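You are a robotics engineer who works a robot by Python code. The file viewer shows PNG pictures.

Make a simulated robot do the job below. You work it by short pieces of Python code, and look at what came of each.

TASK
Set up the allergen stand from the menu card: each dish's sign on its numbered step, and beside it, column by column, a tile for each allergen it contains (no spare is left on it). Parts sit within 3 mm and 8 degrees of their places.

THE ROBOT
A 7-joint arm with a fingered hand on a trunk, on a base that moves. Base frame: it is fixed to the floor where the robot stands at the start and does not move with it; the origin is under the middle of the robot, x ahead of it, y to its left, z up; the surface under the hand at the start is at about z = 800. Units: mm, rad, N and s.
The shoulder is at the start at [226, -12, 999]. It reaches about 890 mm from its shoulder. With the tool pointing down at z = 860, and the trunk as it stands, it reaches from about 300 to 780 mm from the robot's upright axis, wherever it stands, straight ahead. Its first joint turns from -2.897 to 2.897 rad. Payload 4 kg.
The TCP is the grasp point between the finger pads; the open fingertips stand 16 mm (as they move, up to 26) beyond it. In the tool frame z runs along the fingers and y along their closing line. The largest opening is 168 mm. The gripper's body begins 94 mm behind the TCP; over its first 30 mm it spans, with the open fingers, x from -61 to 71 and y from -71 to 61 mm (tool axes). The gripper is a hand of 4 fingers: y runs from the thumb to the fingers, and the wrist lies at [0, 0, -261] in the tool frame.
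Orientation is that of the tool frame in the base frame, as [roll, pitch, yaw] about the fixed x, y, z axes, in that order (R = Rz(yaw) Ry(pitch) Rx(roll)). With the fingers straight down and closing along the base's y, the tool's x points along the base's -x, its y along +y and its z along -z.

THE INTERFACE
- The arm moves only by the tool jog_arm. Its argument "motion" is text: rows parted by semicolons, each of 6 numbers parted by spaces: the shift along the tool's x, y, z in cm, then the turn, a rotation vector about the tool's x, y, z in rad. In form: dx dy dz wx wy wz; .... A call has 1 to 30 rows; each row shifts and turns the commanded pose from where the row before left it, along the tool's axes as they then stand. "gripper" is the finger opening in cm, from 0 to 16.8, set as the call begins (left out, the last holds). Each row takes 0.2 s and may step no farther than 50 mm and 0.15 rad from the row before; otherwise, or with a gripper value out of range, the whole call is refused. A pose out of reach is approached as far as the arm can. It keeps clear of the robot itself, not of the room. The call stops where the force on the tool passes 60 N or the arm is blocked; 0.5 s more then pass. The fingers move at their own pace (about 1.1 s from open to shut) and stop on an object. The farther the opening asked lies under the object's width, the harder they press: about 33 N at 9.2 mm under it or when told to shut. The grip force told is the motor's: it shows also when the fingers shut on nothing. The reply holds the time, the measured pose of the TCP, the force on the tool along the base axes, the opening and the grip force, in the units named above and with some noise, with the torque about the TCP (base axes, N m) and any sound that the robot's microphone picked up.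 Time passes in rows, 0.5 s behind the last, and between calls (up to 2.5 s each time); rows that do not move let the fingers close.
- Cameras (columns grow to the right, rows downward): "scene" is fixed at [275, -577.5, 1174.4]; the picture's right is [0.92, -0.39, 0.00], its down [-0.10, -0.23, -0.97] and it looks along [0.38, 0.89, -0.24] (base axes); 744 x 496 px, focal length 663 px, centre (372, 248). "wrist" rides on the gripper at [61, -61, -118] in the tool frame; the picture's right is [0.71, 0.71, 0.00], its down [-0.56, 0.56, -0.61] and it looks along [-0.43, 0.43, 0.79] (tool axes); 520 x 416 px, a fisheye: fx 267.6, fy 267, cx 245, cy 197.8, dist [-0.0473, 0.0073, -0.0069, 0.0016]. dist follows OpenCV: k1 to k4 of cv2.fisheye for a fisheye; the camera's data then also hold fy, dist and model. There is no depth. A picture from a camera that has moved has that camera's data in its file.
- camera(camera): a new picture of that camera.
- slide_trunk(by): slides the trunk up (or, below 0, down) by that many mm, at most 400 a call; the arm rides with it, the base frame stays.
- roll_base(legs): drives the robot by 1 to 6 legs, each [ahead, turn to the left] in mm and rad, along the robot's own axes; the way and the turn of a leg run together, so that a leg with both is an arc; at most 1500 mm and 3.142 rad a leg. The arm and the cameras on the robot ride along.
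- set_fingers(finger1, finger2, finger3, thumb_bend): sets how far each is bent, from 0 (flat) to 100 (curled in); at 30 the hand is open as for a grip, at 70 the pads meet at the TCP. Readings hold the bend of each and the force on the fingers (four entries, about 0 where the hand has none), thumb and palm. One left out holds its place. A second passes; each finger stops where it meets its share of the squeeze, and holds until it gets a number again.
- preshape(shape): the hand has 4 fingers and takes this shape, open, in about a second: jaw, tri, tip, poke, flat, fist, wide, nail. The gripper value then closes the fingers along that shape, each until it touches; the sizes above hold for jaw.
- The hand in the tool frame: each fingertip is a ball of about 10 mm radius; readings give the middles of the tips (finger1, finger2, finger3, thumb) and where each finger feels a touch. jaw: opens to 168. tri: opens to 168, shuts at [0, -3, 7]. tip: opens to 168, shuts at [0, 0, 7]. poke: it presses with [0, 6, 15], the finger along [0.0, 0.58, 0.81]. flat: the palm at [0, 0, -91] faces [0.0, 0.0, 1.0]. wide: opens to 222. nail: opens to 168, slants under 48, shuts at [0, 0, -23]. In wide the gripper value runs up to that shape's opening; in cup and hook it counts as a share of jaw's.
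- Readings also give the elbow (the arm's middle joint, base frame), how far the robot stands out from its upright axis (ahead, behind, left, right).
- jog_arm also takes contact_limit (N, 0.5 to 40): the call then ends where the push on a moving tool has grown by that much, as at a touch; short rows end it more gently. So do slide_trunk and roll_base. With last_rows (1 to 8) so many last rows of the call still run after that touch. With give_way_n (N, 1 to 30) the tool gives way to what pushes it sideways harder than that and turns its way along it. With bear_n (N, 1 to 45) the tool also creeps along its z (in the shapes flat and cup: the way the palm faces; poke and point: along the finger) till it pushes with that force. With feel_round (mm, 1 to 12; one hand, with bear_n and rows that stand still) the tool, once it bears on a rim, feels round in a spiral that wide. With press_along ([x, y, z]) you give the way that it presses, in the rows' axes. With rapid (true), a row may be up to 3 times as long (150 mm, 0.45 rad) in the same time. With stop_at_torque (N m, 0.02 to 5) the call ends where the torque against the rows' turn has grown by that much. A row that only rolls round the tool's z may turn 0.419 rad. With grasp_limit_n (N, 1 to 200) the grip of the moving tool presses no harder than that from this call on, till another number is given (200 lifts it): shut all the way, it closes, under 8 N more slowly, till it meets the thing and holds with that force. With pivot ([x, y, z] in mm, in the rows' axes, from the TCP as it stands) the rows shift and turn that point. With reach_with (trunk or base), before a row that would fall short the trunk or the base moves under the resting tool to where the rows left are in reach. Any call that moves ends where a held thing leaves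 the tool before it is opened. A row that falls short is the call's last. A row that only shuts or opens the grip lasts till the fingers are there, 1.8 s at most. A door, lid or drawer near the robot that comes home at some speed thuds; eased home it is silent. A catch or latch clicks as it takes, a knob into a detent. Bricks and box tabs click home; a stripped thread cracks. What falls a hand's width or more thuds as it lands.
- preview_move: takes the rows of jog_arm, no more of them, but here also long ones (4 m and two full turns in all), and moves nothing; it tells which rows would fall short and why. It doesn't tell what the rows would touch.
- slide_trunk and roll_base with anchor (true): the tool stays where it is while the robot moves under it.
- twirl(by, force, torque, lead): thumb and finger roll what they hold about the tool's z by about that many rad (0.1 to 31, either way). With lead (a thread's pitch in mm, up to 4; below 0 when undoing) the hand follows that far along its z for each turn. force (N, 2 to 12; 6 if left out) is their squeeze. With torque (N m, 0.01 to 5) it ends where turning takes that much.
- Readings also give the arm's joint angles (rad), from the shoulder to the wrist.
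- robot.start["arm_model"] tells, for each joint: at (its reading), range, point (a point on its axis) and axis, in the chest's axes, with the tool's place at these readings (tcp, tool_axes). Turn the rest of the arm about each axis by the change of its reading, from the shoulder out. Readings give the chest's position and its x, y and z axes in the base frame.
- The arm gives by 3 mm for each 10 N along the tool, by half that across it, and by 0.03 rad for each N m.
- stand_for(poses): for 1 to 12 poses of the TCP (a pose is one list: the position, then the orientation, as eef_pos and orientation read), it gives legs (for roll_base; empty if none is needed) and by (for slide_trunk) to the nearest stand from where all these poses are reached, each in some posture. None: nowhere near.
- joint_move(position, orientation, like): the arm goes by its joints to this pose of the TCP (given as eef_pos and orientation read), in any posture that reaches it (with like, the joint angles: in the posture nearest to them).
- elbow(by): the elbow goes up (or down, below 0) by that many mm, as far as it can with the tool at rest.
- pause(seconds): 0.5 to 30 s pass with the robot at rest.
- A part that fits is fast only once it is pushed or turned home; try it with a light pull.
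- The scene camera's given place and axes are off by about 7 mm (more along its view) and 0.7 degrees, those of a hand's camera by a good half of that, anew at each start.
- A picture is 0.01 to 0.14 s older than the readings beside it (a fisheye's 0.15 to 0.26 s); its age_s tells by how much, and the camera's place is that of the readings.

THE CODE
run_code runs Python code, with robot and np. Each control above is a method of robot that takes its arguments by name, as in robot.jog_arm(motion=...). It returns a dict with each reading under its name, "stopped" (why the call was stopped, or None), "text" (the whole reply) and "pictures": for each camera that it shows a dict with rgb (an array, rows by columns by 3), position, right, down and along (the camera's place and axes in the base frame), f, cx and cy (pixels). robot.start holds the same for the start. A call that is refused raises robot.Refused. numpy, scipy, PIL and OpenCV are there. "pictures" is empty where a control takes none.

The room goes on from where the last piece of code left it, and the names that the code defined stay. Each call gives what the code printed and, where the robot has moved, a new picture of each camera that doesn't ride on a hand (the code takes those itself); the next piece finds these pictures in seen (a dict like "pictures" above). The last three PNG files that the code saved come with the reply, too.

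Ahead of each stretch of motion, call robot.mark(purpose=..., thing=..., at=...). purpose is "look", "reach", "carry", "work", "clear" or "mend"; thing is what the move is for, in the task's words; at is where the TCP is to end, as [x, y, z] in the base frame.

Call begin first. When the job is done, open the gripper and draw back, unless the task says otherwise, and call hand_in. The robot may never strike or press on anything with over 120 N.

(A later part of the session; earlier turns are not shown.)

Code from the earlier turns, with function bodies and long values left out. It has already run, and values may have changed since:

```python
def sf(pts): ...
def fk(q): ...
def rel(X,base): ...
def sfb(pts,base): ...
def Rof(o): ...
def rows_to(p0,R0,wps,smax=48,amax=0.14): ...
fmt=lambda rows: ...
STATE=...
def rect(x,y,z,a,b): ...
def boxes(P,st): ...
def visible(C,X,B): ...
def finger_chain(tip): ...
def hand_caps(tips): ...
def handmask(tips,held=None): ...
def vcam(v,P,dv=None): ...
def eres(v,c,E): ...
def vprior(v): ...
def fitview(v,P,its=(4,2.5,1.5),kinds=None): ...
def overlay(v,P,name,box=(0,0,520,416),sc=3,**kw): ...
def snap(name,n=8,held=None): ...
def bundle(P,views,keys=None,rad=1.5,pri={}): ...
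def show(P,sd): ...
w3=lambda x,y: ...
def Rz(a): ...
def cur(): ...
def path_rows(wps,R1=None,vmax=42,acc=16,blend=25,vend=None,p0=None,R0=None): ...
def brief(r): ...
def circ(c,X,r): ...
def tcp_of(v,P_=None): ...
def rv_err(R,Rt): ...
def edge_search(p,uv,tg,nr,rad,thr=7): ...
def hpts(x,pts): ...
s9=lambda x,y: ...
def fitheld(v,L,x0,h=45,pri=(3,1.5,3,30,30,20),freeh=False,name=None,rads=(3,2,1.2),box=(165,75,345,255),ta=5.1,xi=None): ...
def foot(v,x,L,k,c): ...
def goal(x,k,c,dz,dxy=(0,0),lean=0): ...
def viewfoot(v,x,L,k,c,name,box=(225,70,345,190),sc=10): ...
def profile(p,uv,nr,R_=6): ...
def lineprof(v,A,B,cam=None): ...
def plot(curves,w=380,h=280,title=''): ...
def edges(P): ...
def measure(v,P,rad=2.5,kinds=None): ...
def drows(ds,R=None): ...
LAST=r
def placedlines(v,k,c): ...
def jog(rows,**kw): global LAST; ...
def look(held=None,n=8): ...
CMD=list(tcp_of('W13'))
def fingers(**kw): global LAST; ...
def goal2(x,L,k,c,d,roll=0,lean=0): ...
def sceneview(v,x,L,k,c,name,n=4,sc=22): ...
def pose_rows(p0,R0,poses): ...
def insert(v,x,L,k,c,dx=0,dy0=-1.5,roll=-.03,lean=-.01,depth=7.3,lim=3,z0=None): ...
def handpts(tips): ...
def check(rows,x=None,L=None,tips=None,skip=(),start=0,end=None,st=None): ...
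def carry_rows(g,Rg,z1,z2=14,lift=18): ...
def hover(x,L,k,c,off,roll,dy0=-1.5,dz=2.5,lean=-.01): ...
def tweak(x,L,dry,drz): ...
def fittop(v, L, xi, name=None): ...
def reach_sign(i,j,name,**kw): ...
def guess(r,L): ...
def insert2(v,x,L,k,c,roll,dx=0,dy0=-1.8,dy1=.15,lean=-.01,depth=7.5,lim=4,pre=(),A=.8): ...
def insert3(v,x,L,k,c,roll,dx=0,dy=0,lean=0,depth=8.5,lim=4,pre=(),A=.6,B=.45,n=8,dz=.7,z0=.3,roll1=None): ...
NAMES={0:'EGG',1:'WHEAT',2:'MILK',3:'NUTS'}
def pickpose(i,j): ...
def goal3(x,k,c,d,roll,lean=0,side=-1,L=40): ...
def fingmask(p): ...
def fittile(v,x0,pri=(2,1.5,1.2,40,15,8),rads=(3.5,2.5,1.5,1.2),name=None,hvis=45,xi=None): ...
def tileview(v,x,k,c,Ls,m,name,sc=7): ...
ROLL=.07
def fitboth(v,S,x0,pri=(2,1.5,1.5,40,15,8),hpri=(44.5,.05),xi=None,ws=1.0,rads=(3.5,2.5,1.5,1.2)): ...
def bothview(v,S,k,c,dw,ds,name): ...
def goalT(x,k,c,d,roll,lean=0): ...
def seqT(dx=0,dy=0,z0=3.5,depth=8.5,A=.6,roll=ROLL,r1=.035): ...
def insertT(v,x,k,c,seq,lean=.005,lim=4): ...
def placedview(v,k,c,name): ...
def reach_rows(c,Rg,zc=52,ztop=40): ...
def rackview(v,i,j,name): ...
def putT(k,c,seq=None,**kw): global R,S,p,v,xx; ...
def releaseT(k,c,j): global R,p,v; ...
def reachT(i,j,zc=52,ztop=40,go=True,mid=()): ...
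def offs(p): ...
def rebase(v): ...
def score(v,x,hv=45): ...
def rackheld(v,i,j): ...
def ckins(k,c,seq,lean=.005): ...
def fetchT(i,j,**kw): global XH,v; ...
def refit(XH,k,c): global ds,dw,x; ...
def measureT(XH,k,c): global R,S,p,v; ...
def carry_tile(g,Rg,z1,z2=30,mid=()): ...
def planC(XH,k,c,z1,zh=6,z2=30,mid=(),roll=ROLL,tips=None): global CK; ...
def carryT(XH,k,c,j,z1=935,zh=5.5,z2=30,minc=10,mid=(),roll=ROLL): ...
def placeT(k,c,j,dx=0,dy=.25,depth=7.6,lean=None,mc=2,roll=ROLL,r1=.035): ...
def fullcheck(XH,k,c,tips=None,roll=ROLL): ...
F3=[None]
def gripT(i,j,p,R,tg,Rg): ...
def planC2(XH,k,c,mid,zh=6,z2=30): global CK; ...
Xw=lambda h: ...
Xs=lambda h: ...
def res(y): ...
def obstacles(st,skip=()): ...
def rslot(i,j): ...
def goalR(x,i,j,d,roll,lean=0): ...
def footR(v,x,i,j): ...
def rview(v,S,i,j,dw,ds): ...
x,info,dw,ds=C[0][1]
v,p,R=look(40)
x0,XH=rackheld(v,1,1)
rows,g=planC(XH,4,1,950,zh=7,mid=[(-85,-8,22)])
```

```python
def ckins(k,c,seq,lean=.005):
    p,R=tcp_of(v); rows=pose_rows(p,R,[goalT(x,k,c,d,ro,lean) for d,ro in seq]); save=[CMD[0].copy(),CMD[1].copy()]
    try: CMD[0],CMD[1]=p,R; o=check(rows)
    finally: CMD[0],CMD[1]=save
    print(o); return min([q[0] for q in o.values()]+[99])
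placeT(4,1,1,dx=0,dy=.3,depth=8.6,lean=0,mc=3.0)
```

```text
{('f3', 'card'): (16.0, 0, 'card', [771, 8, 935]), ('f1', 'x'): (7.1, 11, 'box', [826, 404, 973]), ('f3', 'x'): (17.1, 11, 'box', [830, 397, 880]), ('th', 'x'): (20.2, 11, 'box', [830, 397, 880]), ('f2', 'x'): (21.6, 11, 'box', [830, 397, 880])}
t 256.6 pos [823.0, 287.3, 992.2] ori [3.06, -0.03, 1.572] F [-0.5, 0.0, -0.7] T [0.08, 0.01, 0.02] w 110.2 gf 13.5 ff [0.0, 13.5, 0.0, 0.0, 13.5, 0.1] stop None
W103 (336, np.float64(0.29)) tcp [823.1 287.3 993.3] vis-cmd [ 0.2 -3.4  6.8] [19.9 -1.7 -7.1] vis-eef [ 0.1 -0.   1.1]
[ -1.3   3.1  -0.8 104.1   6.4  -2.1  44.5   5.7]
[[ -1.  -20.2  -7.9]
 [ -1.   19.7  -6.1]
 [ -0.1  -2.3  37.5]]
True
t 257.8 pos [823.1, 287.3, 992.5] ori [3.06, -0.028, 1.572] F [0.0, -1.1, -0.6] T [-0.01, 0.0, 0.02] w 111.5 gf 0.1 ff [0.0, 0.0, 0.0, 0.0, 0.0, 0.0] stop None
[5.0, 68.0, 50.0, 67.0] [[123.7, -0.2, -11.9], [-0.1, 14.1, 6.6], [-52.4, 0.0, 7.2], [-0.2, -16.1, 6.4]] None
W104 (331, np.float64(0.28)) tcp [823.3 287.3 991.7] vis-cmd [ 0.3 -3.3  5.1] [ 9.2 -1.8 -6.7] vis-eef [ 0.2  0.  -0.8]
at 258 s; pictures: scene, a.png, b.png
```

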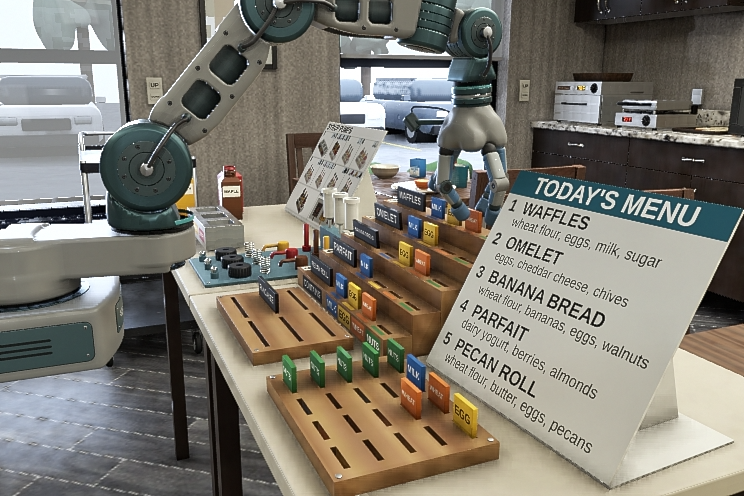

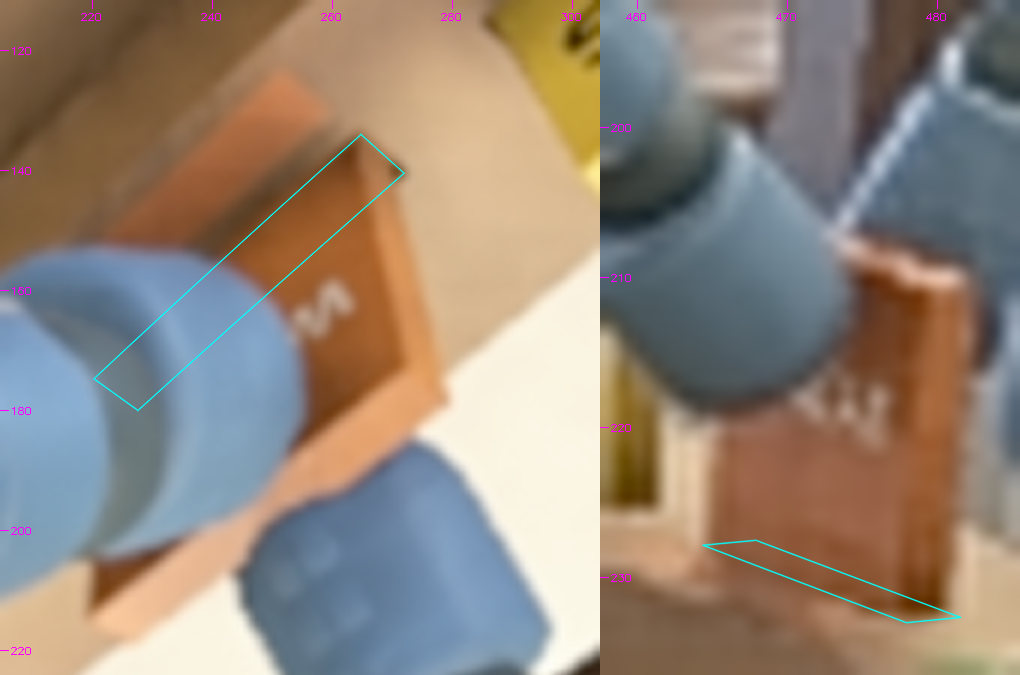

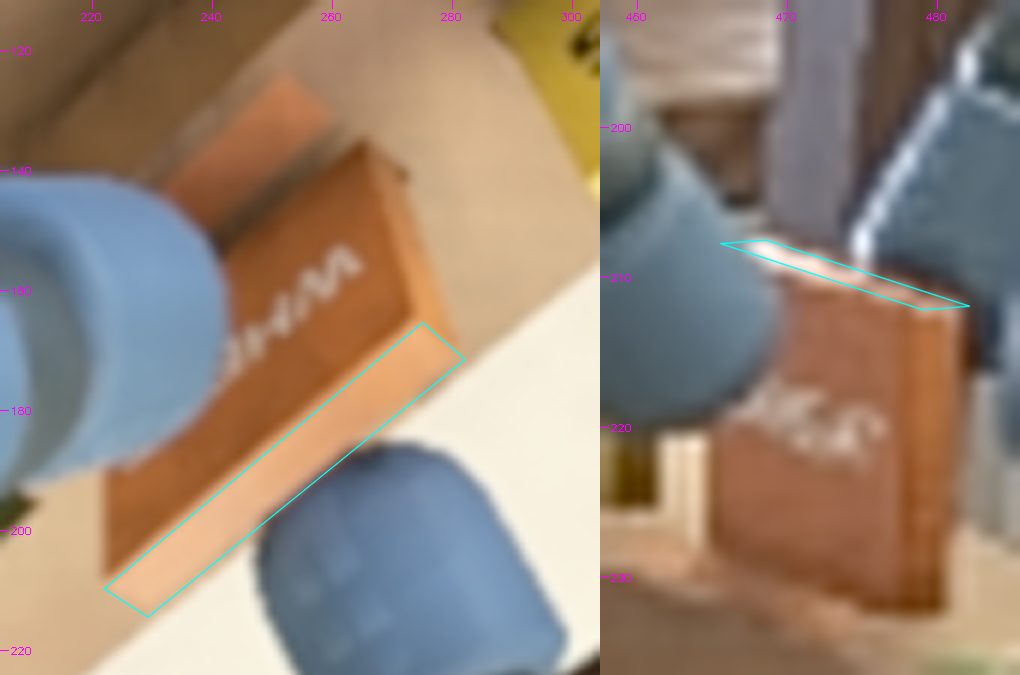

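```python
CMD[0][2]-=2.5
def pickcheck(i,j):
    tg,Rg=pickpose(i,j); save=[CMD[0].copy(),CMD[1].copy()]
    try: CMD[0],CMD[1]=tg+[0,0,20],Rg; o=check(drows([(0,0,-20)],Rg),skip=[(i,j)])
    finally: CMD[0],CMD[1]=save
    print('pick',i,j,o)
for i_ in range(3): pickcheck(i_,3)
ok=fetchT(0,3,mid=[CMD[0]+[-100,-8,28]]); print(ok)
if ok: fullcheck(XH,0,0); carryT(XH,0,0,3,925)
```

```text
pick 0 3 {('f2', 'x'): (4.0, 0, 'box', [512, 135, 838]), ('th', 'x'): (14.9, 0, 'track', [549, 48, 812]), ('f3', 'x'): (15.3, 0, 'track', [549, 48, 812])}
pick 1 3 {('th', 'x'): (-4.9, 0, 'box', [476, 135, 838]), ('f2', 'x'): (4.0, 0, 'box', [548, 135, 838]), ('f3', 'x'): (15.3, 0, 'track', [549, 48, 812])}
pick 2 3 {('f2', 'x'): (4.0, 0, 'box', [584, 135, 838]), ('th', 'x'): (-4.9, 0, 'box', [512, 135, 838]), ('f3', 'x'): (15.3, 0, 'track', [549, 48, 812])}
3 13 1 {('f2', 'x'): (9.0, 4, 'box', [826, 288, 973]), ('th', 'x'): (12.2, 14, 'box', [476, 135, 838]), ('f3', 'card'): (20.4, 4, 'card', [771, 8, 935])}
t 262.4 pos [475.6, 134.6, 868.1] ori [3.065, 0.0, 1.574] F [0.1, -0.1, 0.6] T [0.0, 0.0, 0.02] w 111.4 gf 0.0 ff [0.1, 0.1, 0.0, 0.0, 0.1, 0.0] stop None
W105 (175, np.float64(0.37)) tcp [475.3 134.5 866.7] vis-cmd [ 0.9 -0.2  3.6] [ 0.7 -7.3  0.2] vis-eef [-0.3 -0.1 -1.4]
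err [ 1.7 -0.2 12.6] [ 0.7 -7.3  0.2]
t 263.4 pos [474.6, 134.0, 855.7] ori [3.075, 0.006, 1.572] F [-0.4, 0.3, 0.3] T [0.01, 0.01, -0.02] w 111.4 gf 0.1 ff [0.0, 0.0, 0.1, 0.0, 0.1, 0.0] stop None
t 264.5 pos [474.4, 134.2, 855.7] ori [3.077, 0.005, 1.572] F [-1.5, -0.7, -0.5] T [0.01, 0.06, 0.01] w 110.5 gf 14.8 ff [0.0, 14.3, 0.0, 0.0, 15.1, 0.0] stop None
[5.0, 70.0, 50.0, 70.0] [[123.7, -0.2, -11.9], [-0.3, 9.4, 4.7], [-52.4, 0.0, 7.2], [-0.5, -8.5, 6.9]] [None, [0.3, 3.9, 5.2], None, [0.3, -2.3, 6.3]]
W106 (135, np.float64(0.34)) tcp [474.5 134.5 854.5] vis-cmd [ 1.2 -0.3  3.9] [-3.  -1.6 -0.6] vis-eef [ 0.1  0.3 -1.2]
[79, 79, 79, 43, 45]
x0 [ 0.1  2.  -0.7 69.3  3.7 -0.7] XH [-0.1 -0.1  0.2 30.4 11.  -0.9 44.5  5.7]
True
0 0 {('f2', 'x'): (5.2, 12, 'box', [695, 396, 835]), ('f3', 'x'): (22.1, 12, 'box', [695, 396, 835]), ('f1', 'x'): (9.2, 12, 'box', [646, 345, 853]), ('th', 'x'): (20.6, 12, 'box', [650, 396, 820])}
3 8 2 {('held', 'x'): (17.4, 9, 'box', [646, 287, 853])}
t 267.6 pos [647.0, 227.8, 890.2] ori [3.117, -0.056, 1.569] F [0.4, 0.8, -0.5] T [0.0, -0.01, 0.01] w 110.4 gf 14.5 ff [0.0, 15.0, 0.0, 0.0, 14.9, 0.0] stop None
W107 (247, np.float64(0.32)) tcp [646.4 228.  889.5] vis-cmd [-0.3  0.5  2.7] [-2.3 -0.7 -4.6] vis-eef [-0.6  0.2 -0.7]
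[89, -31, 109, 22, 26, 70, 89, 13]
[ 0.2  2.  -1.3 35.3 -7.2  2.6 44.5  5.7] [(0, 13, -0.02), (1, 10, 0.05), (2, 7, 0.19), (3, 6, -0.1), (4, 1, -0.6), (5, 17, 0.08), (6, 18, -0.11), (7, 13, -0.29), (8, 4, -0.56), (9, 6, -0.15), (10, 6, -0.12), (11, 3, -0.17), (12, 6, 0.04), (13, 6, -0.15)]
[[  1.3 -19.1   8.7]
 [  1.6  20.8  10.7]
 [  1.8  -1.4  54.1]]
at 268 s; pictures: scene, c.png, a.png
```

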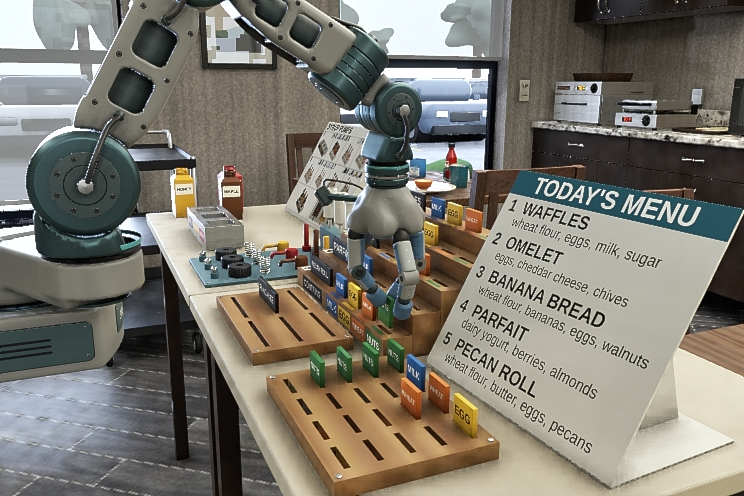

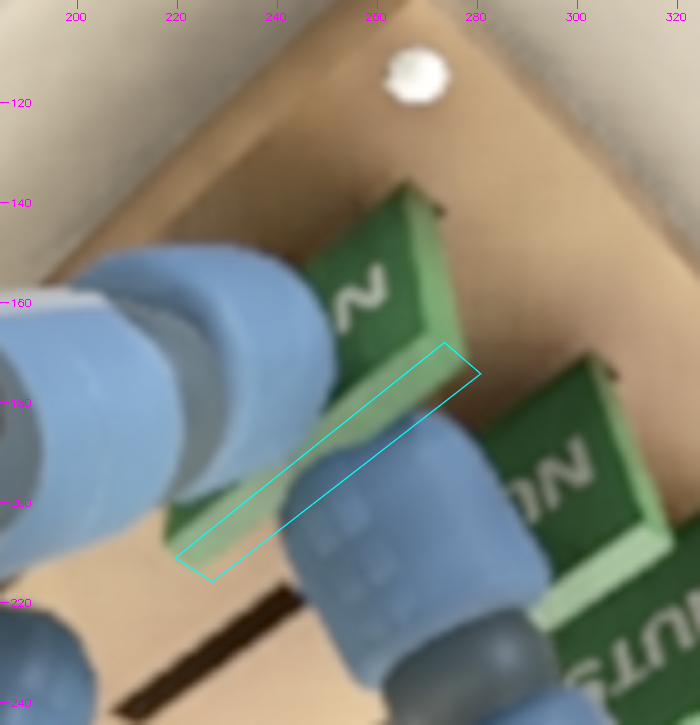

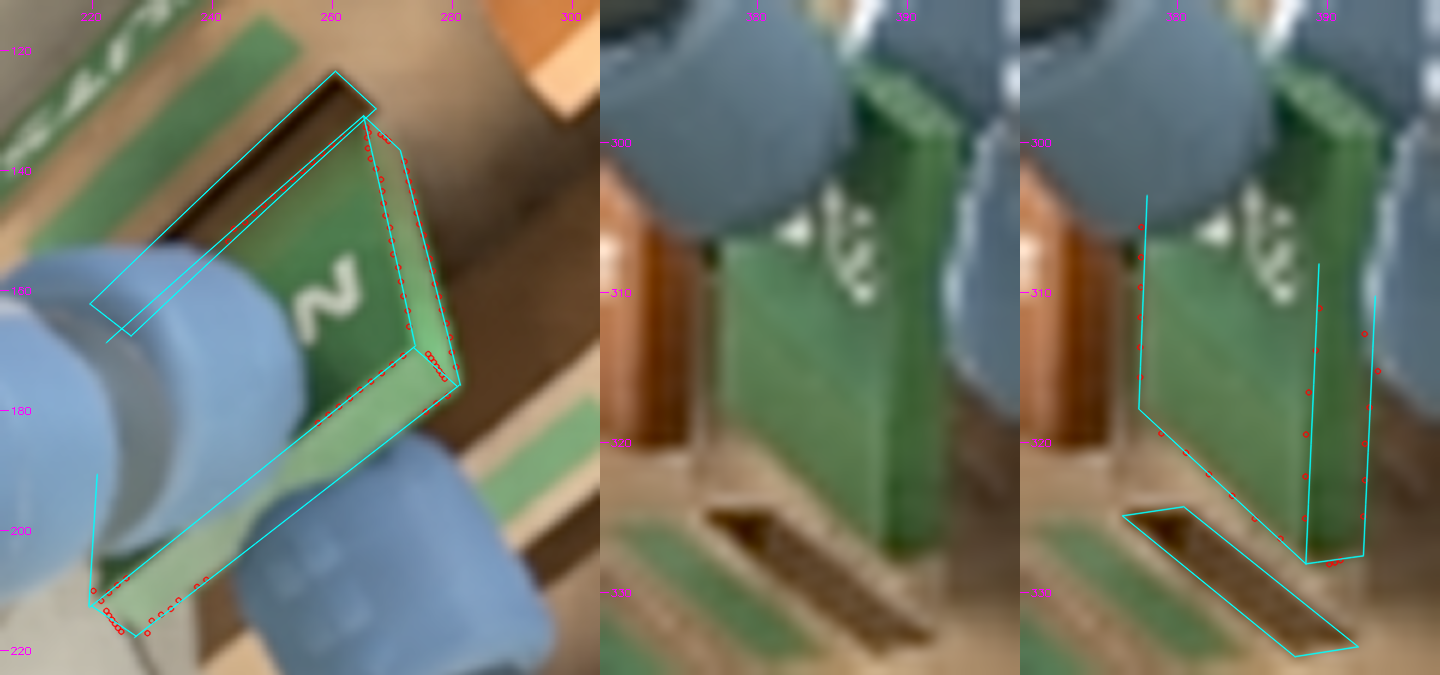

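```python
placeT(0,0,3,dx=-.1,dy=.25,depth=8.0,lean=-.015,mc=2.5)
```

```text
{('f2', 'x'): (4.9, 11, 'box', [695, 396, 835]), ('f3', 'x'): (20.5, 9, 'box', [620, 135, 838]), ('f1', 'x'): (9.3, 11, 'box', [646, 345, 853]), ('th', 'x'): (20.0, 11, 'box', [650, 396, 820])}
t 270.4 pos [642.5, 227.7, 873.0] ori [3.092, -0.048, 1.58] F [-0.7, 0.8, 0.0] T [0.03, 0.0, -0.02] w 110.4 gf 14.7 ff [0.1, 15.2, 0.0, 0.1, 14.8, 0.1] stop None
W108 (196, np.float64(0.3)) tcp [643.  227.  872.8] vis-cmd [-1.1 -0.4  3. ] [ 4.7 -1.8 -2.4] vis-eef [ 0.5 -0.7 -0.2]
[ 0.3  2.2 -0.8 73.9 30.1 -7.7 44.5  5.7]
[[ -2.1 -18.6  -9. ]
 [ -2.7  21.3  -5.8]
 [ -1.4  -2.2  37. ]]
False
at 270 s; pictures: scene, a.png
```

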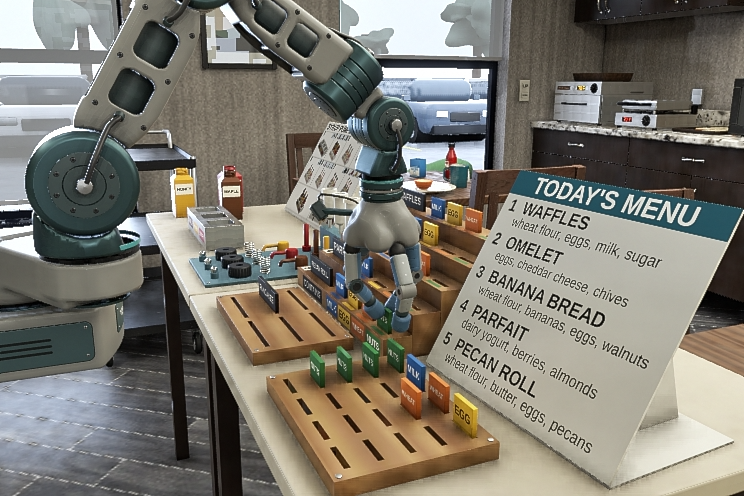

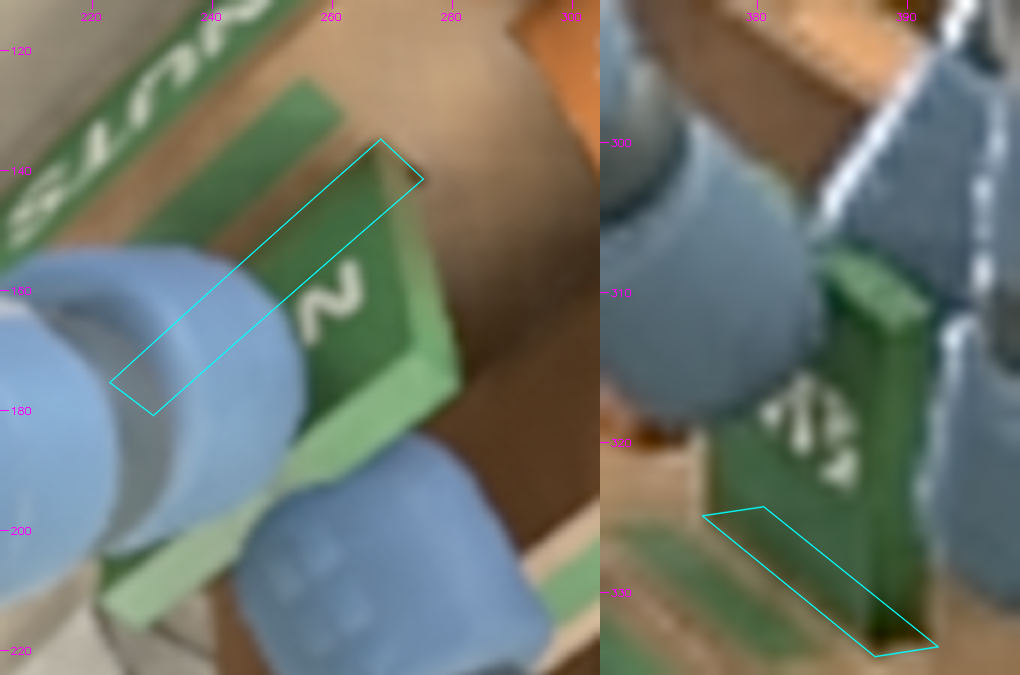

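```python
releaseT(0,0,3)
```

```text
t 271.5 pos [642.1, 227.5, 873.2] ori [3.092, -0.048, 1.58] F [0.1, -0.1, 0.1] T [-0.01, -0.01, -0.01] w 111.3 gf 0.1 ff [0.0, 0.0, 0.1, 0.1, 0.1, 0.0] stop None
[5.0, 68.0, 50.0, 67.0] [[123.7, -0.2, -11.9], [0.3, 13.8, 5.4], [-52.4, 0.0, 7.2], [0.0, -16.0, 7.1]] None
W109 (186, np.float64(0.3)) tcp [642.7 227.6 871.5] vis-cmd [-1.4  0.1  1.7] [ 2.5 -0.2 -3. ] vis-eef [ 0.6  0.1 -1.7]
at 271 s; pictures: scene, b.png
```

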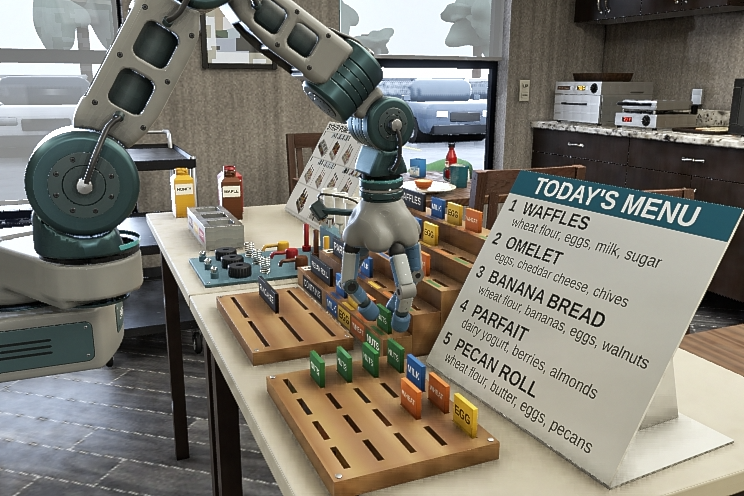

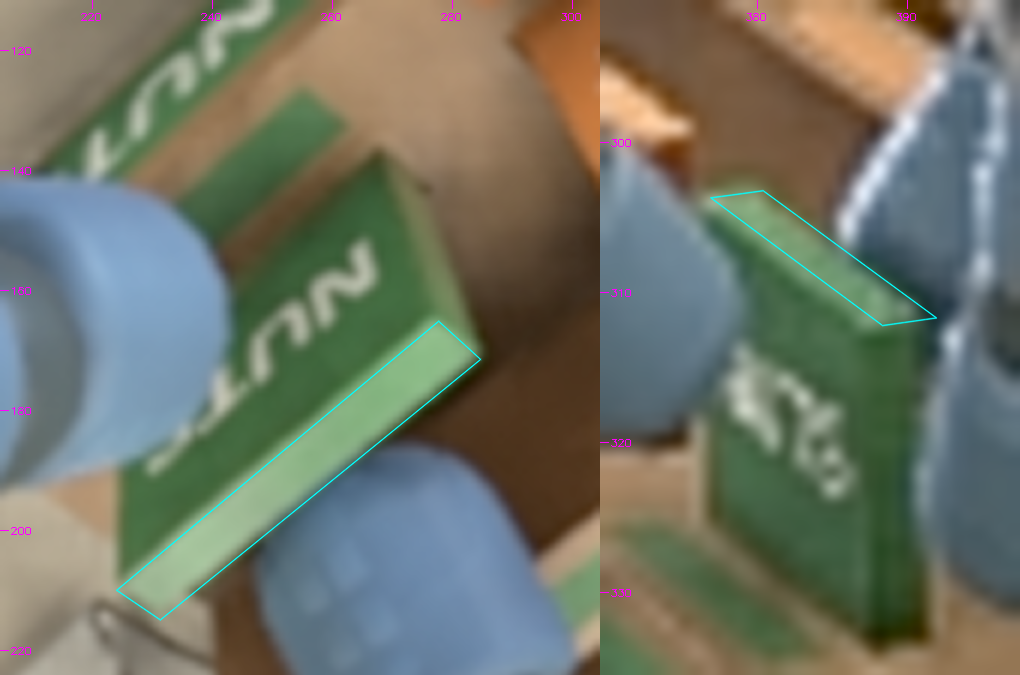

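```python
ok=fetchT(1,3); print(ok)
if ok: fullcheck(XH,1,0); carryT(XH,1,0,3,930)
```

```text
3 7 1 {('f2', 'x'): (12.3, 8, 'box', [512, 135, 838]), ('th', 'x'): (11.9, 8, 'box', [512, 135, 838])}
t 274.1 pos [511.0, 133.9, 865.9] ori [3.07, 0.002, 1.575] F [0.4, -0.1, 0.0] T [-0.01, 0.0, -0.01] w 111.3 gf 0.0 ff [0.1, 0.0, 0.0, 0.1, 0.0, 0.0] stop None
W110 (172, np.float64(0.31)) tcp [512.9 133.7 863.7] vis-cmd [ 2.4 -1.1  0.6] [-2.5 -4.7  0.6] vis-eef [ 1.9 -0.2 -2.2]
err [ 3.2 -1.1  9.6] [-2.5 -4.7  0.6]
t 275.1 pos [509.6, 133.9, 855.6] ori [3.07, 0.002, 1.575] F [0.5, 0.5, 0.1] T [-0.02, -0.01, 0.02] w 111.3 gf 0.0 ff [0.0, 0.0, 0.0, 0.1, 0.0, 0.1] stop None
t 276.4 pos [509.4, 133.9, 855.9] ori [3.07, 0.002, 1.575] F [0.1, 0.8, -0.2] T [0.02, -0.01, -0.02] w 110.4 gf 14.9 ff [0.1, 15.2, 0.1, 0.0, 15.0, 0.0] stop None
[5.0, 70.0, 50.0, 72.0] [[123.7, -0.2, -11.9], [0.2, 11.6, 4.6], [-52.4, 0.0, 7.2], [-0.5, -9.3, 6.5]] [None, [-0.3, 4.0, 4.6], None, [-0.6, -1.9, 6.7]]
W111 (147, np.float64(0.42)) tcp [508.9 135.2 853.4] vis-cmd [ 1.1 -0.7  0.4] [-4.5 -8.6  1.4] vis-eef [-0.5  1.3 -2.5]
[86, 89, 89, 50, 39]
x0 [-0.4  3.7 -1.6 79.   2.   0.8] XH [-0.1  1.5 -1.  49.5  1.8 -2.4 44.5  5.7]
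True
1 0 {('f2', 'x'): (4.3, 12, 'box', [740, 396, 850]), ('f3', 'x'): (22.8, 12, 'box', [695, 396, 835]), ('th', 'x'): (19.5, 12, 'box', [695, 396, 835])}
3 9 2 {('held', 'x'): (19.0, 4, 'track', [549, 48, 812])}
t 279.7 pos [689.2, 226.6, 919.6] ori [3.107, -0.069, 1.57] F [-0.6, 0.2, -0.3] T [0.0, 0.03, -0.02] w 110.3 gf 14.4 ff [0.0, 14.8, 0.0, 0.0, 14.8, 0.1] stop None
W112 (336, np.float64(0.3)) tcp [689.6 228.2 917.9] vis-cmd [-0.1  0.4  2.4] [-0.2  7.4 -1.2] vis-eef [ 0.4  1.6 -1.7]
[120, 120, 120, 38, 95, 120, 95, -37]
[-0.4  2.6 -2.1 77.1 -6.7  2.2 44.5  5.7] [(0, 15, -0.07), (1, 9, 0.12), (2, 1, -1.3), (3, 6, 0.44), (4, 1, -0.57), (5, 19, 0.33), (6, 19, 0.01), (7, 14, -0.12), (8, 5, -0.11), (9, 6, -0.09), (10, 6, 0.08), (11, 3, 0.17), (12, 6, -0.12), (13, 6, -0.02)]
[[ -1.3 -19.2   7.7]
 [ -1.   20.7  10.1]
 [  0.6  -2.   53.3]]
at 280 s; pictures: scene, c.png, a.png
```

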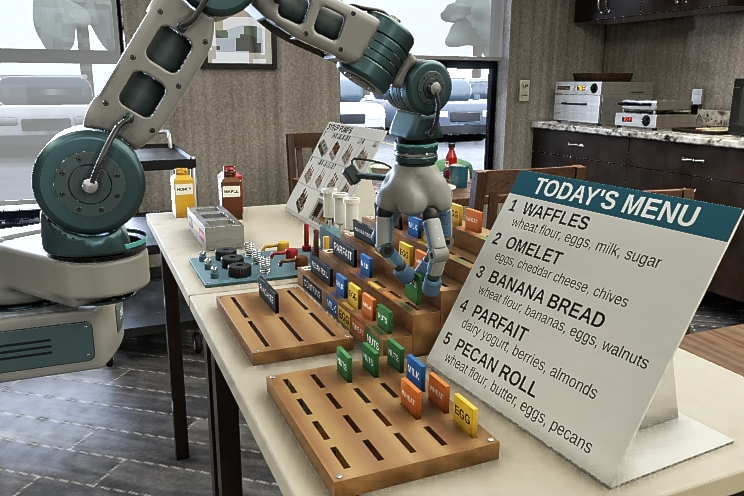

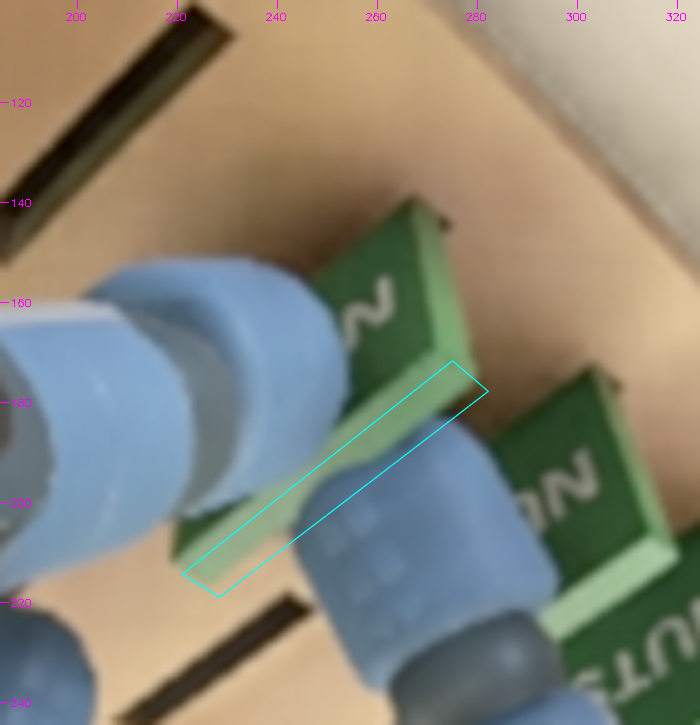

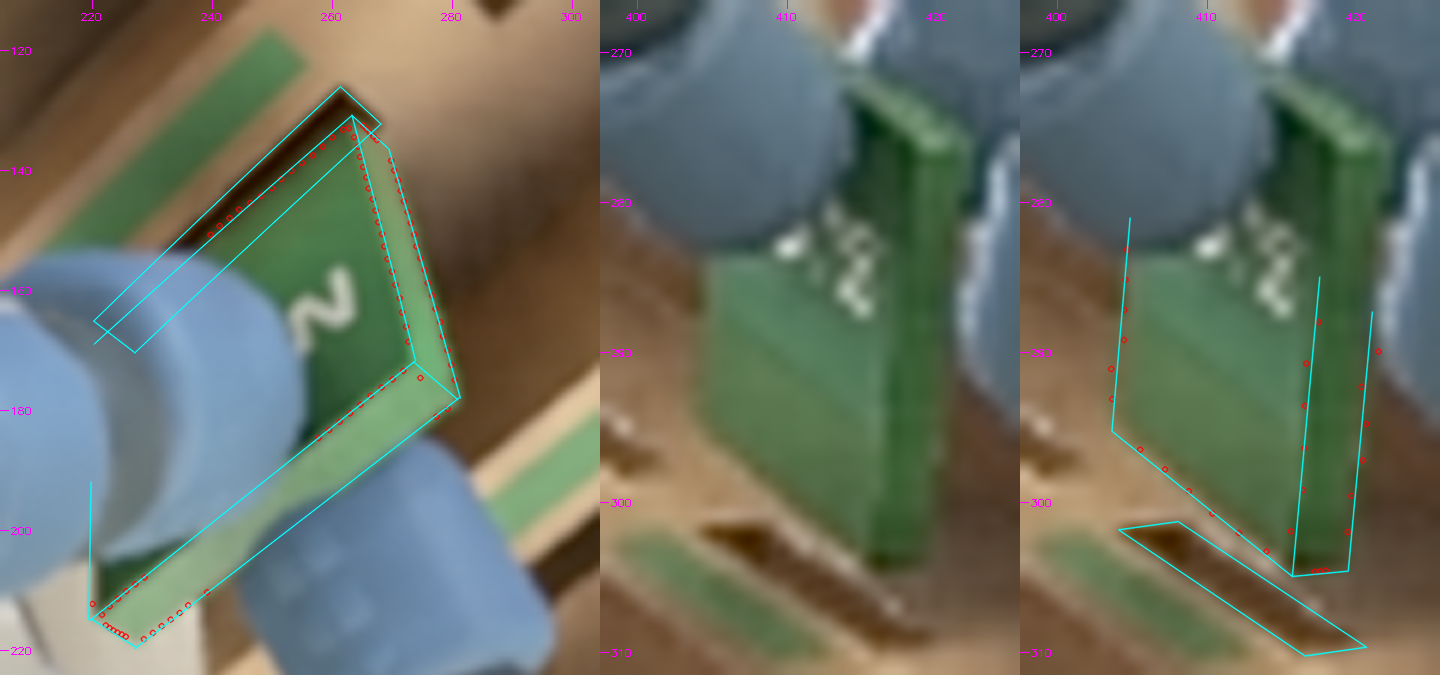

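```python
def releaseT(k,c,j):
    global v,p,R
    robot.mark(purpose='clear',thing=NAMES[j]+' tile',at=(CMD[0]+[0,0,12]).round(0).tolist())
    kw={} if F3[0] is None else {'finger3':F3[0]}
    fingers(finger2=68,thumb_bend=67,**kw); F3[0]=None; STATE['placed'].add((k,c))
    v,p,R=look(); placedview(v,k,c,'b.png'); rebase(v)
F3[0]=5
placeT(1,0,3,dx=0,dy=.35,depth=8.3,lean=0,mc=2.5)
```

```text
{('f2', 'x'): (3.8, 11, 'box', [740, 396, 850]), ('f3', 'x'): (20.4, 11, 'box', [695, 396, 835]), ('th', 'x'): (18.5, 11, 'box', [695, 396, 835])}
t 282.7 pos [689.9, 228.3, 901.3] ori [3.069, -0.045, 1.57] F [-0.2, 0.7, 0.3] T [-0.02, 0.01, -0.01] w 110.0 gf 14.7 ff [0.1, 14.7, 0.0, 0.1, 14.8, 0.0] stop None
W113 (292, np.float64(0.38)) tcp [688.7 227.6 901.3] vis-cmd [-0.7 -0.9  2.4] [ 2.6  8.8 -6. ] vis-eef [-1.2 -0.7  0. ]
[ -0.5   2.9  -1.7 108.3  30.6 -10.   44.5   5.7]
[[ -1.4 -19.2  -9.4]
 [ -1.7  20.6  -6.4]
 [ -0.1  -2.6  36.5]]
False
at 283 s; pictures: scene, a.png
```

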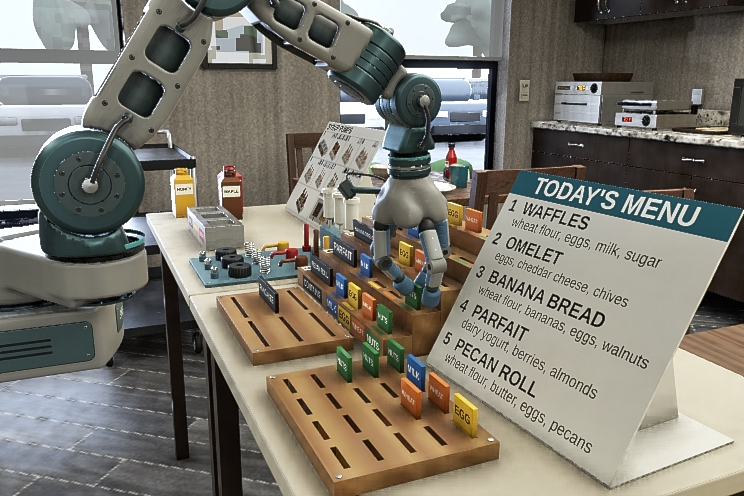

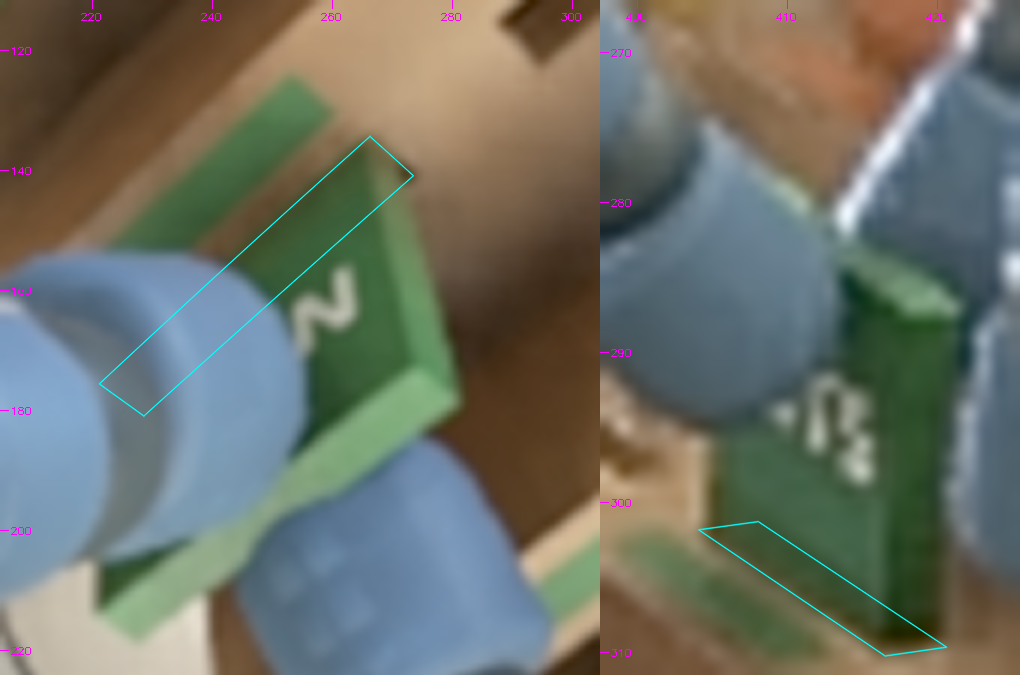

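```python
F3[0]=5; releaseT(1,0,3)
```

```text
t 284.0 pos [689.5, 228.0, 901.7] ori [3.069, -0.045, 1.57] F [1.2, 0.2, 0.8] T [0.02, 0.0, -0.01] w 111.2 gf 0.1 ff [0.1, 0.0, 0.0, 0.1, 0.0, 0.0] stop None
[5.0, 68.0, 21.0, 67.0] [[123.7, -0.2, -11.9], [0.7, 14.0, 6.0], [-106.3, 0.2, -3.5], [0.3, -15.9, 6.9]] None
W114 (281, np.float64(0.36)) tcp [688.7 227.7 901. ] vis-cmd [-0.6 -0.8  2.1] [ 1.7  8.8 -6.8] vis-eef [-0.8 -0.3 -0.7]
at 284 s; pictures: scene, b.png
```

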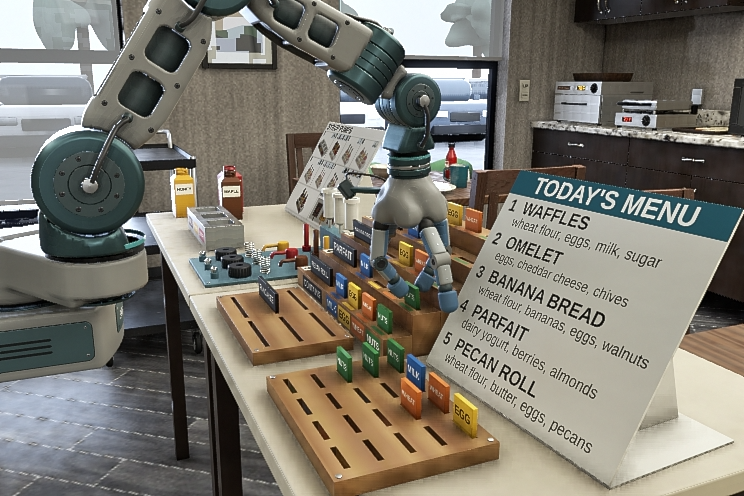

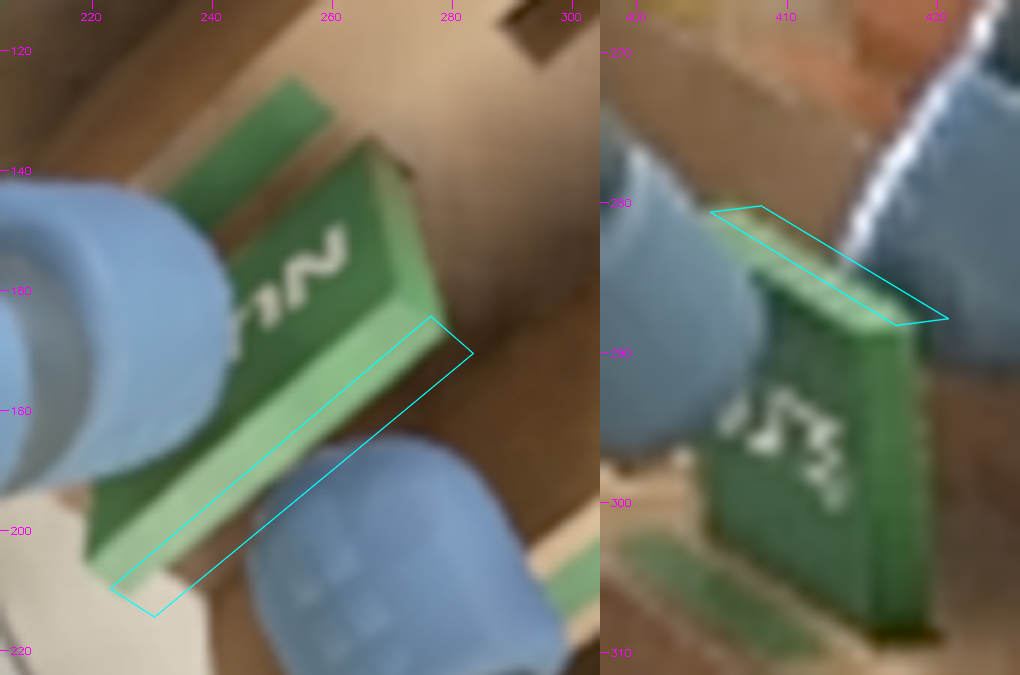

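```python
ok=fetchT(2,3); print(ok,LAST['bend'])
if ok: fullcheck(XH,2,0); rows,g=planC(XH,2,0,945,mid=[(-60,-10,22)])
```

```text
3 8 1 {('f2', 'x'): (10.7, 4, 'box', [692, 230, 883]), ('th', 'x'): (12.0, 9, 'box', [548, 135, 838])}
t 286.8 pos [548.1, 135.0, 866.1] ori [3.067, -0.001, 1.574] F [0.1, 0.2, -0.6] T [0.02, 0.02, 0.01] w 111.2 gf 0.0 ff [0.1, 0.1, 0.0, 0.0, 0.0, 0.0] stop None
W115 (162, np.float64(0.21)) tcp [547.7 135.4 867.7] vis-cmd [1.6 0.4 3.5] [-1.1 -3.5  0.1] vis-eef [-0.4  0.4  1.6]
err [ 2.   0.4 13.6] [-1.1 -3.5  0.1]
t 287.9 pos [546.1, 134.0, 856.3] ori [3.066, 0.001, 1.574] F [-0.3, 1.0, 0.2] T [0.0, 0.0, 0.01] w 111.2 gf 0.0 ff [0.0, 0.0, 0.0, 0.0, 0.0, 0.0] stop None
t 289.2 pos [546.3, 133.9, 856.4] ori [3.066, 0.001, 1.574] F [0.5, -0.1, 0.6] T [0.0, -0.03, -0.03] w 110.1 gf 14.8 ff [0.0, 15.1, 0.1, 0.0, 15.0, 0.0] stop None
[5.0, 70.0, 5.0, 71.0] [[123.7, -0.2, -11.9], [-0.2, 11.1, 5.6], [-124.1, 1.1, -13.1], [-0.1, -8.2, 5.7]] [None, [-0.1, 3.5, 5.2], None, [0.3, -1.5, 6.6]]
W116 (150, np.float64(0.4)) tcp [544.8 135.  854.8] vis-cmd [0.1 0.3 2. ] [ -3.2 -10.9   0.8] vis-eef [-1.5  1.1 -1.6]
[78, 79, 80, 49, 56]
x0 [ 0.   3.7 -0.2 82.4  2.1  0.8] XH [-0.   2.1  0.6 58.4  3.4 -2.8 44.5  5.7]
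True [5.0, 70.0, 5.0, 71.0]
2 0 {('f2', 'x'): (5.7, 12, 'box', [785, 397, 865]), ('f3', 'card'): (18.6, 11, 'card', [771, 8, 935]), ('f1', 'x'): (10.3, 12, 'box', [736, 346, 913]), ('th', 'x'): (21.8, 12, 'box', [740, 396, 850])}
3 9 2 {('held', 'x'): (17.1, 10, 'box', [736, 288, 913])}
at 289 s; pictures: scene, c.png
```

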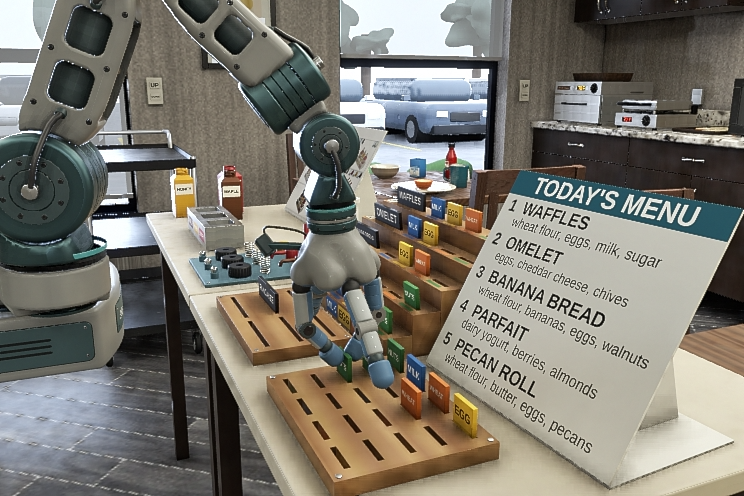

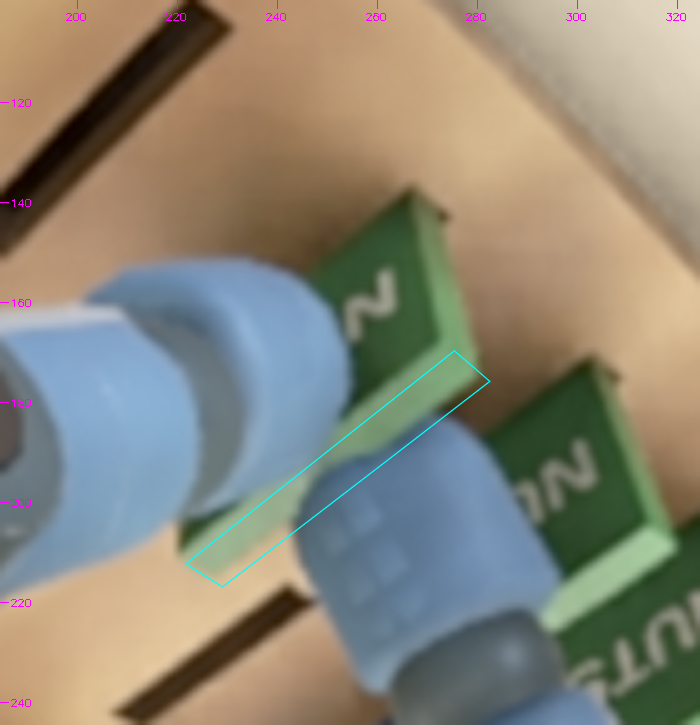

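```python
carryT(XH,2,0,3,945,mid=[(-60,-10,22)])
```

```text
3 9 2 {('held', 'x'): (17.1, 10, 'box', [736, 288, 913])}
t 292.4 pos [735.3, 226.7, 948.0] ori [3.1, -0.067, 1.566] F [0.2, 0.5, 0.0] T [0.02, -0.02, 0.03] w 110.0 gf 14.5 ff [0.0, 14.7, 0.0, 0.1, 14.6, 0.0] stop None
W117 (339, np.float64(0.26)) tcp [736.1 227.8 946.5] vis-cmd [ 2.4 -0.2 -0.6] [ 2.6 10.6 -5.1] vis-eef [ 0.8  1.1 -1.5]
[109, 109, 109, 77, 84, 109, 108, 81]
[-0.2  2.7 -0.7 78.4 -4.7  7.2 44.5  5.7] [(0, 8, -0.0), (1, 14, -0.1), (2, 2, -0.55), (3, 5, 0.39), (5, 18, 0.39), (6, 19, -0.0), (7, 16, -0.36), (8, 5, -0.22), (9, 6, -0.24), (10, 6, -0.16), (11, 3, -0.1), (12, 6, -0.0), (13, 6, -0.27)]
[[  0.3 -19.3   4.8]
 [  0.9  20.6   7.4]
 [  2.2  -2.3  50.5]]
at 292 s; pictures: scene, a.png
```

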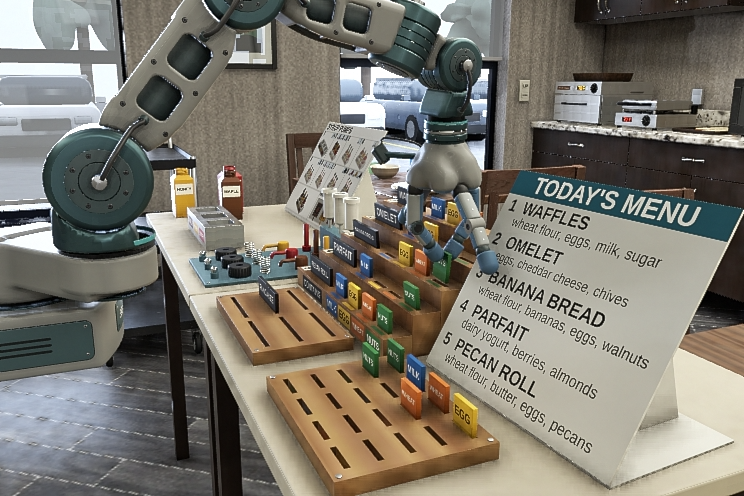

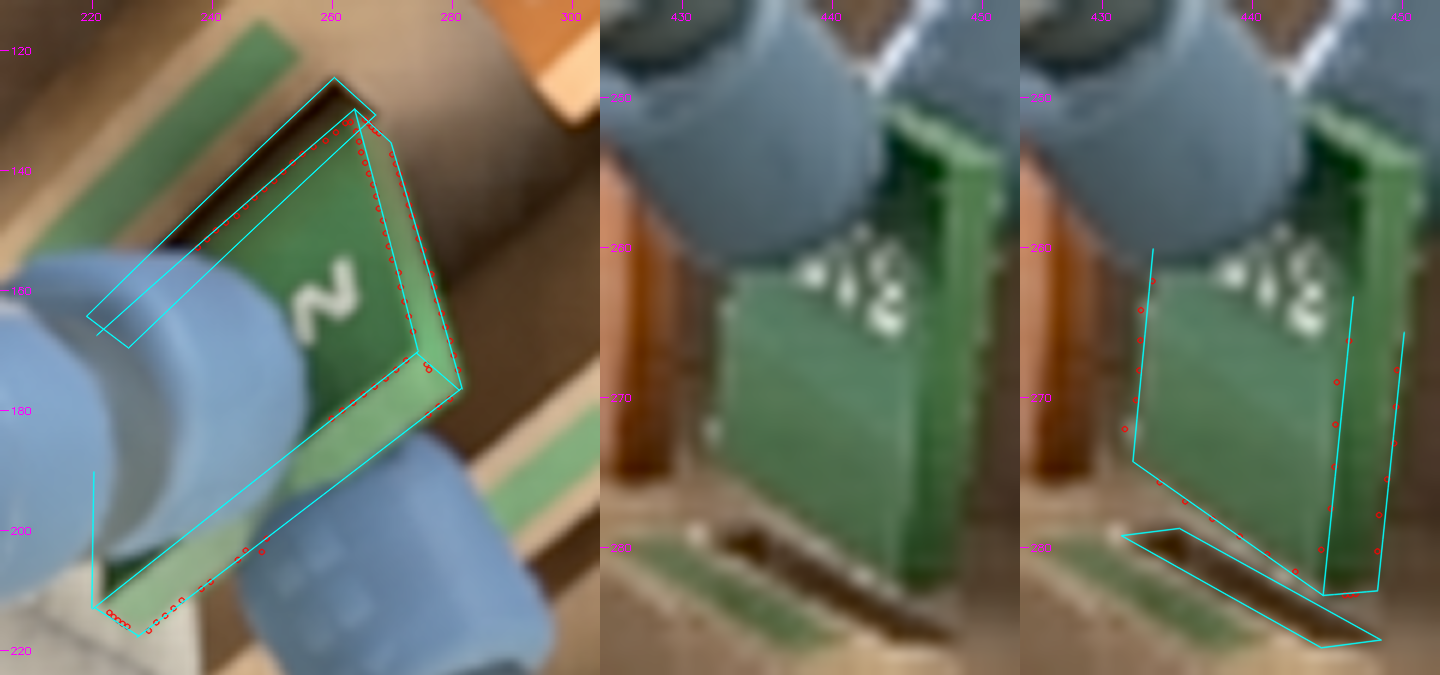

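```python
placeT(2,0,3,dx=0,dy=.4,depth=8.6,lean=.003,mc=2.5)
```

```text
{('f2', 'x'): (5.0, 11, 'box', [785, 397, 865]), ('f3', 'card'): (16.4, 11, 'card', [771, 8, 935]), ('f1', 'x'): (8.9, 11, 'box', [736, 346, 913]), ('th', 'x'): (20.2, 11, 'box', [740, 396, 850])}
t 295.4 pos [732.7, 226.6, 934.0] ori [3.065, -0.04, 1.581] F [0.0, 0.6, 0.5] T [-0.01, 0.0, -0.02] w 110.0 gf 14.4 ff [0.0, 14.9, 0.0, 0.1, 14.5, 0.0] stop None
W118 (298, np.float64(0.34)) tcp [732.9 227.2 933.2] vis-cmd [ 1.1 -1.8  0.3] [ 4.2  9.5 -6.8] vis-eef [ 0.2  0.6 -0.8]
[-0.1  2.9 -0.4 90.4 31.   4.  44.5  5.7]
[[ -1.4 -19.5  -8.7]
 [ -1.5  20.4  -5.8]
 [ -0.8  -2.7  37.1]]
False
at 295 s; pictures: scene, a.png
```

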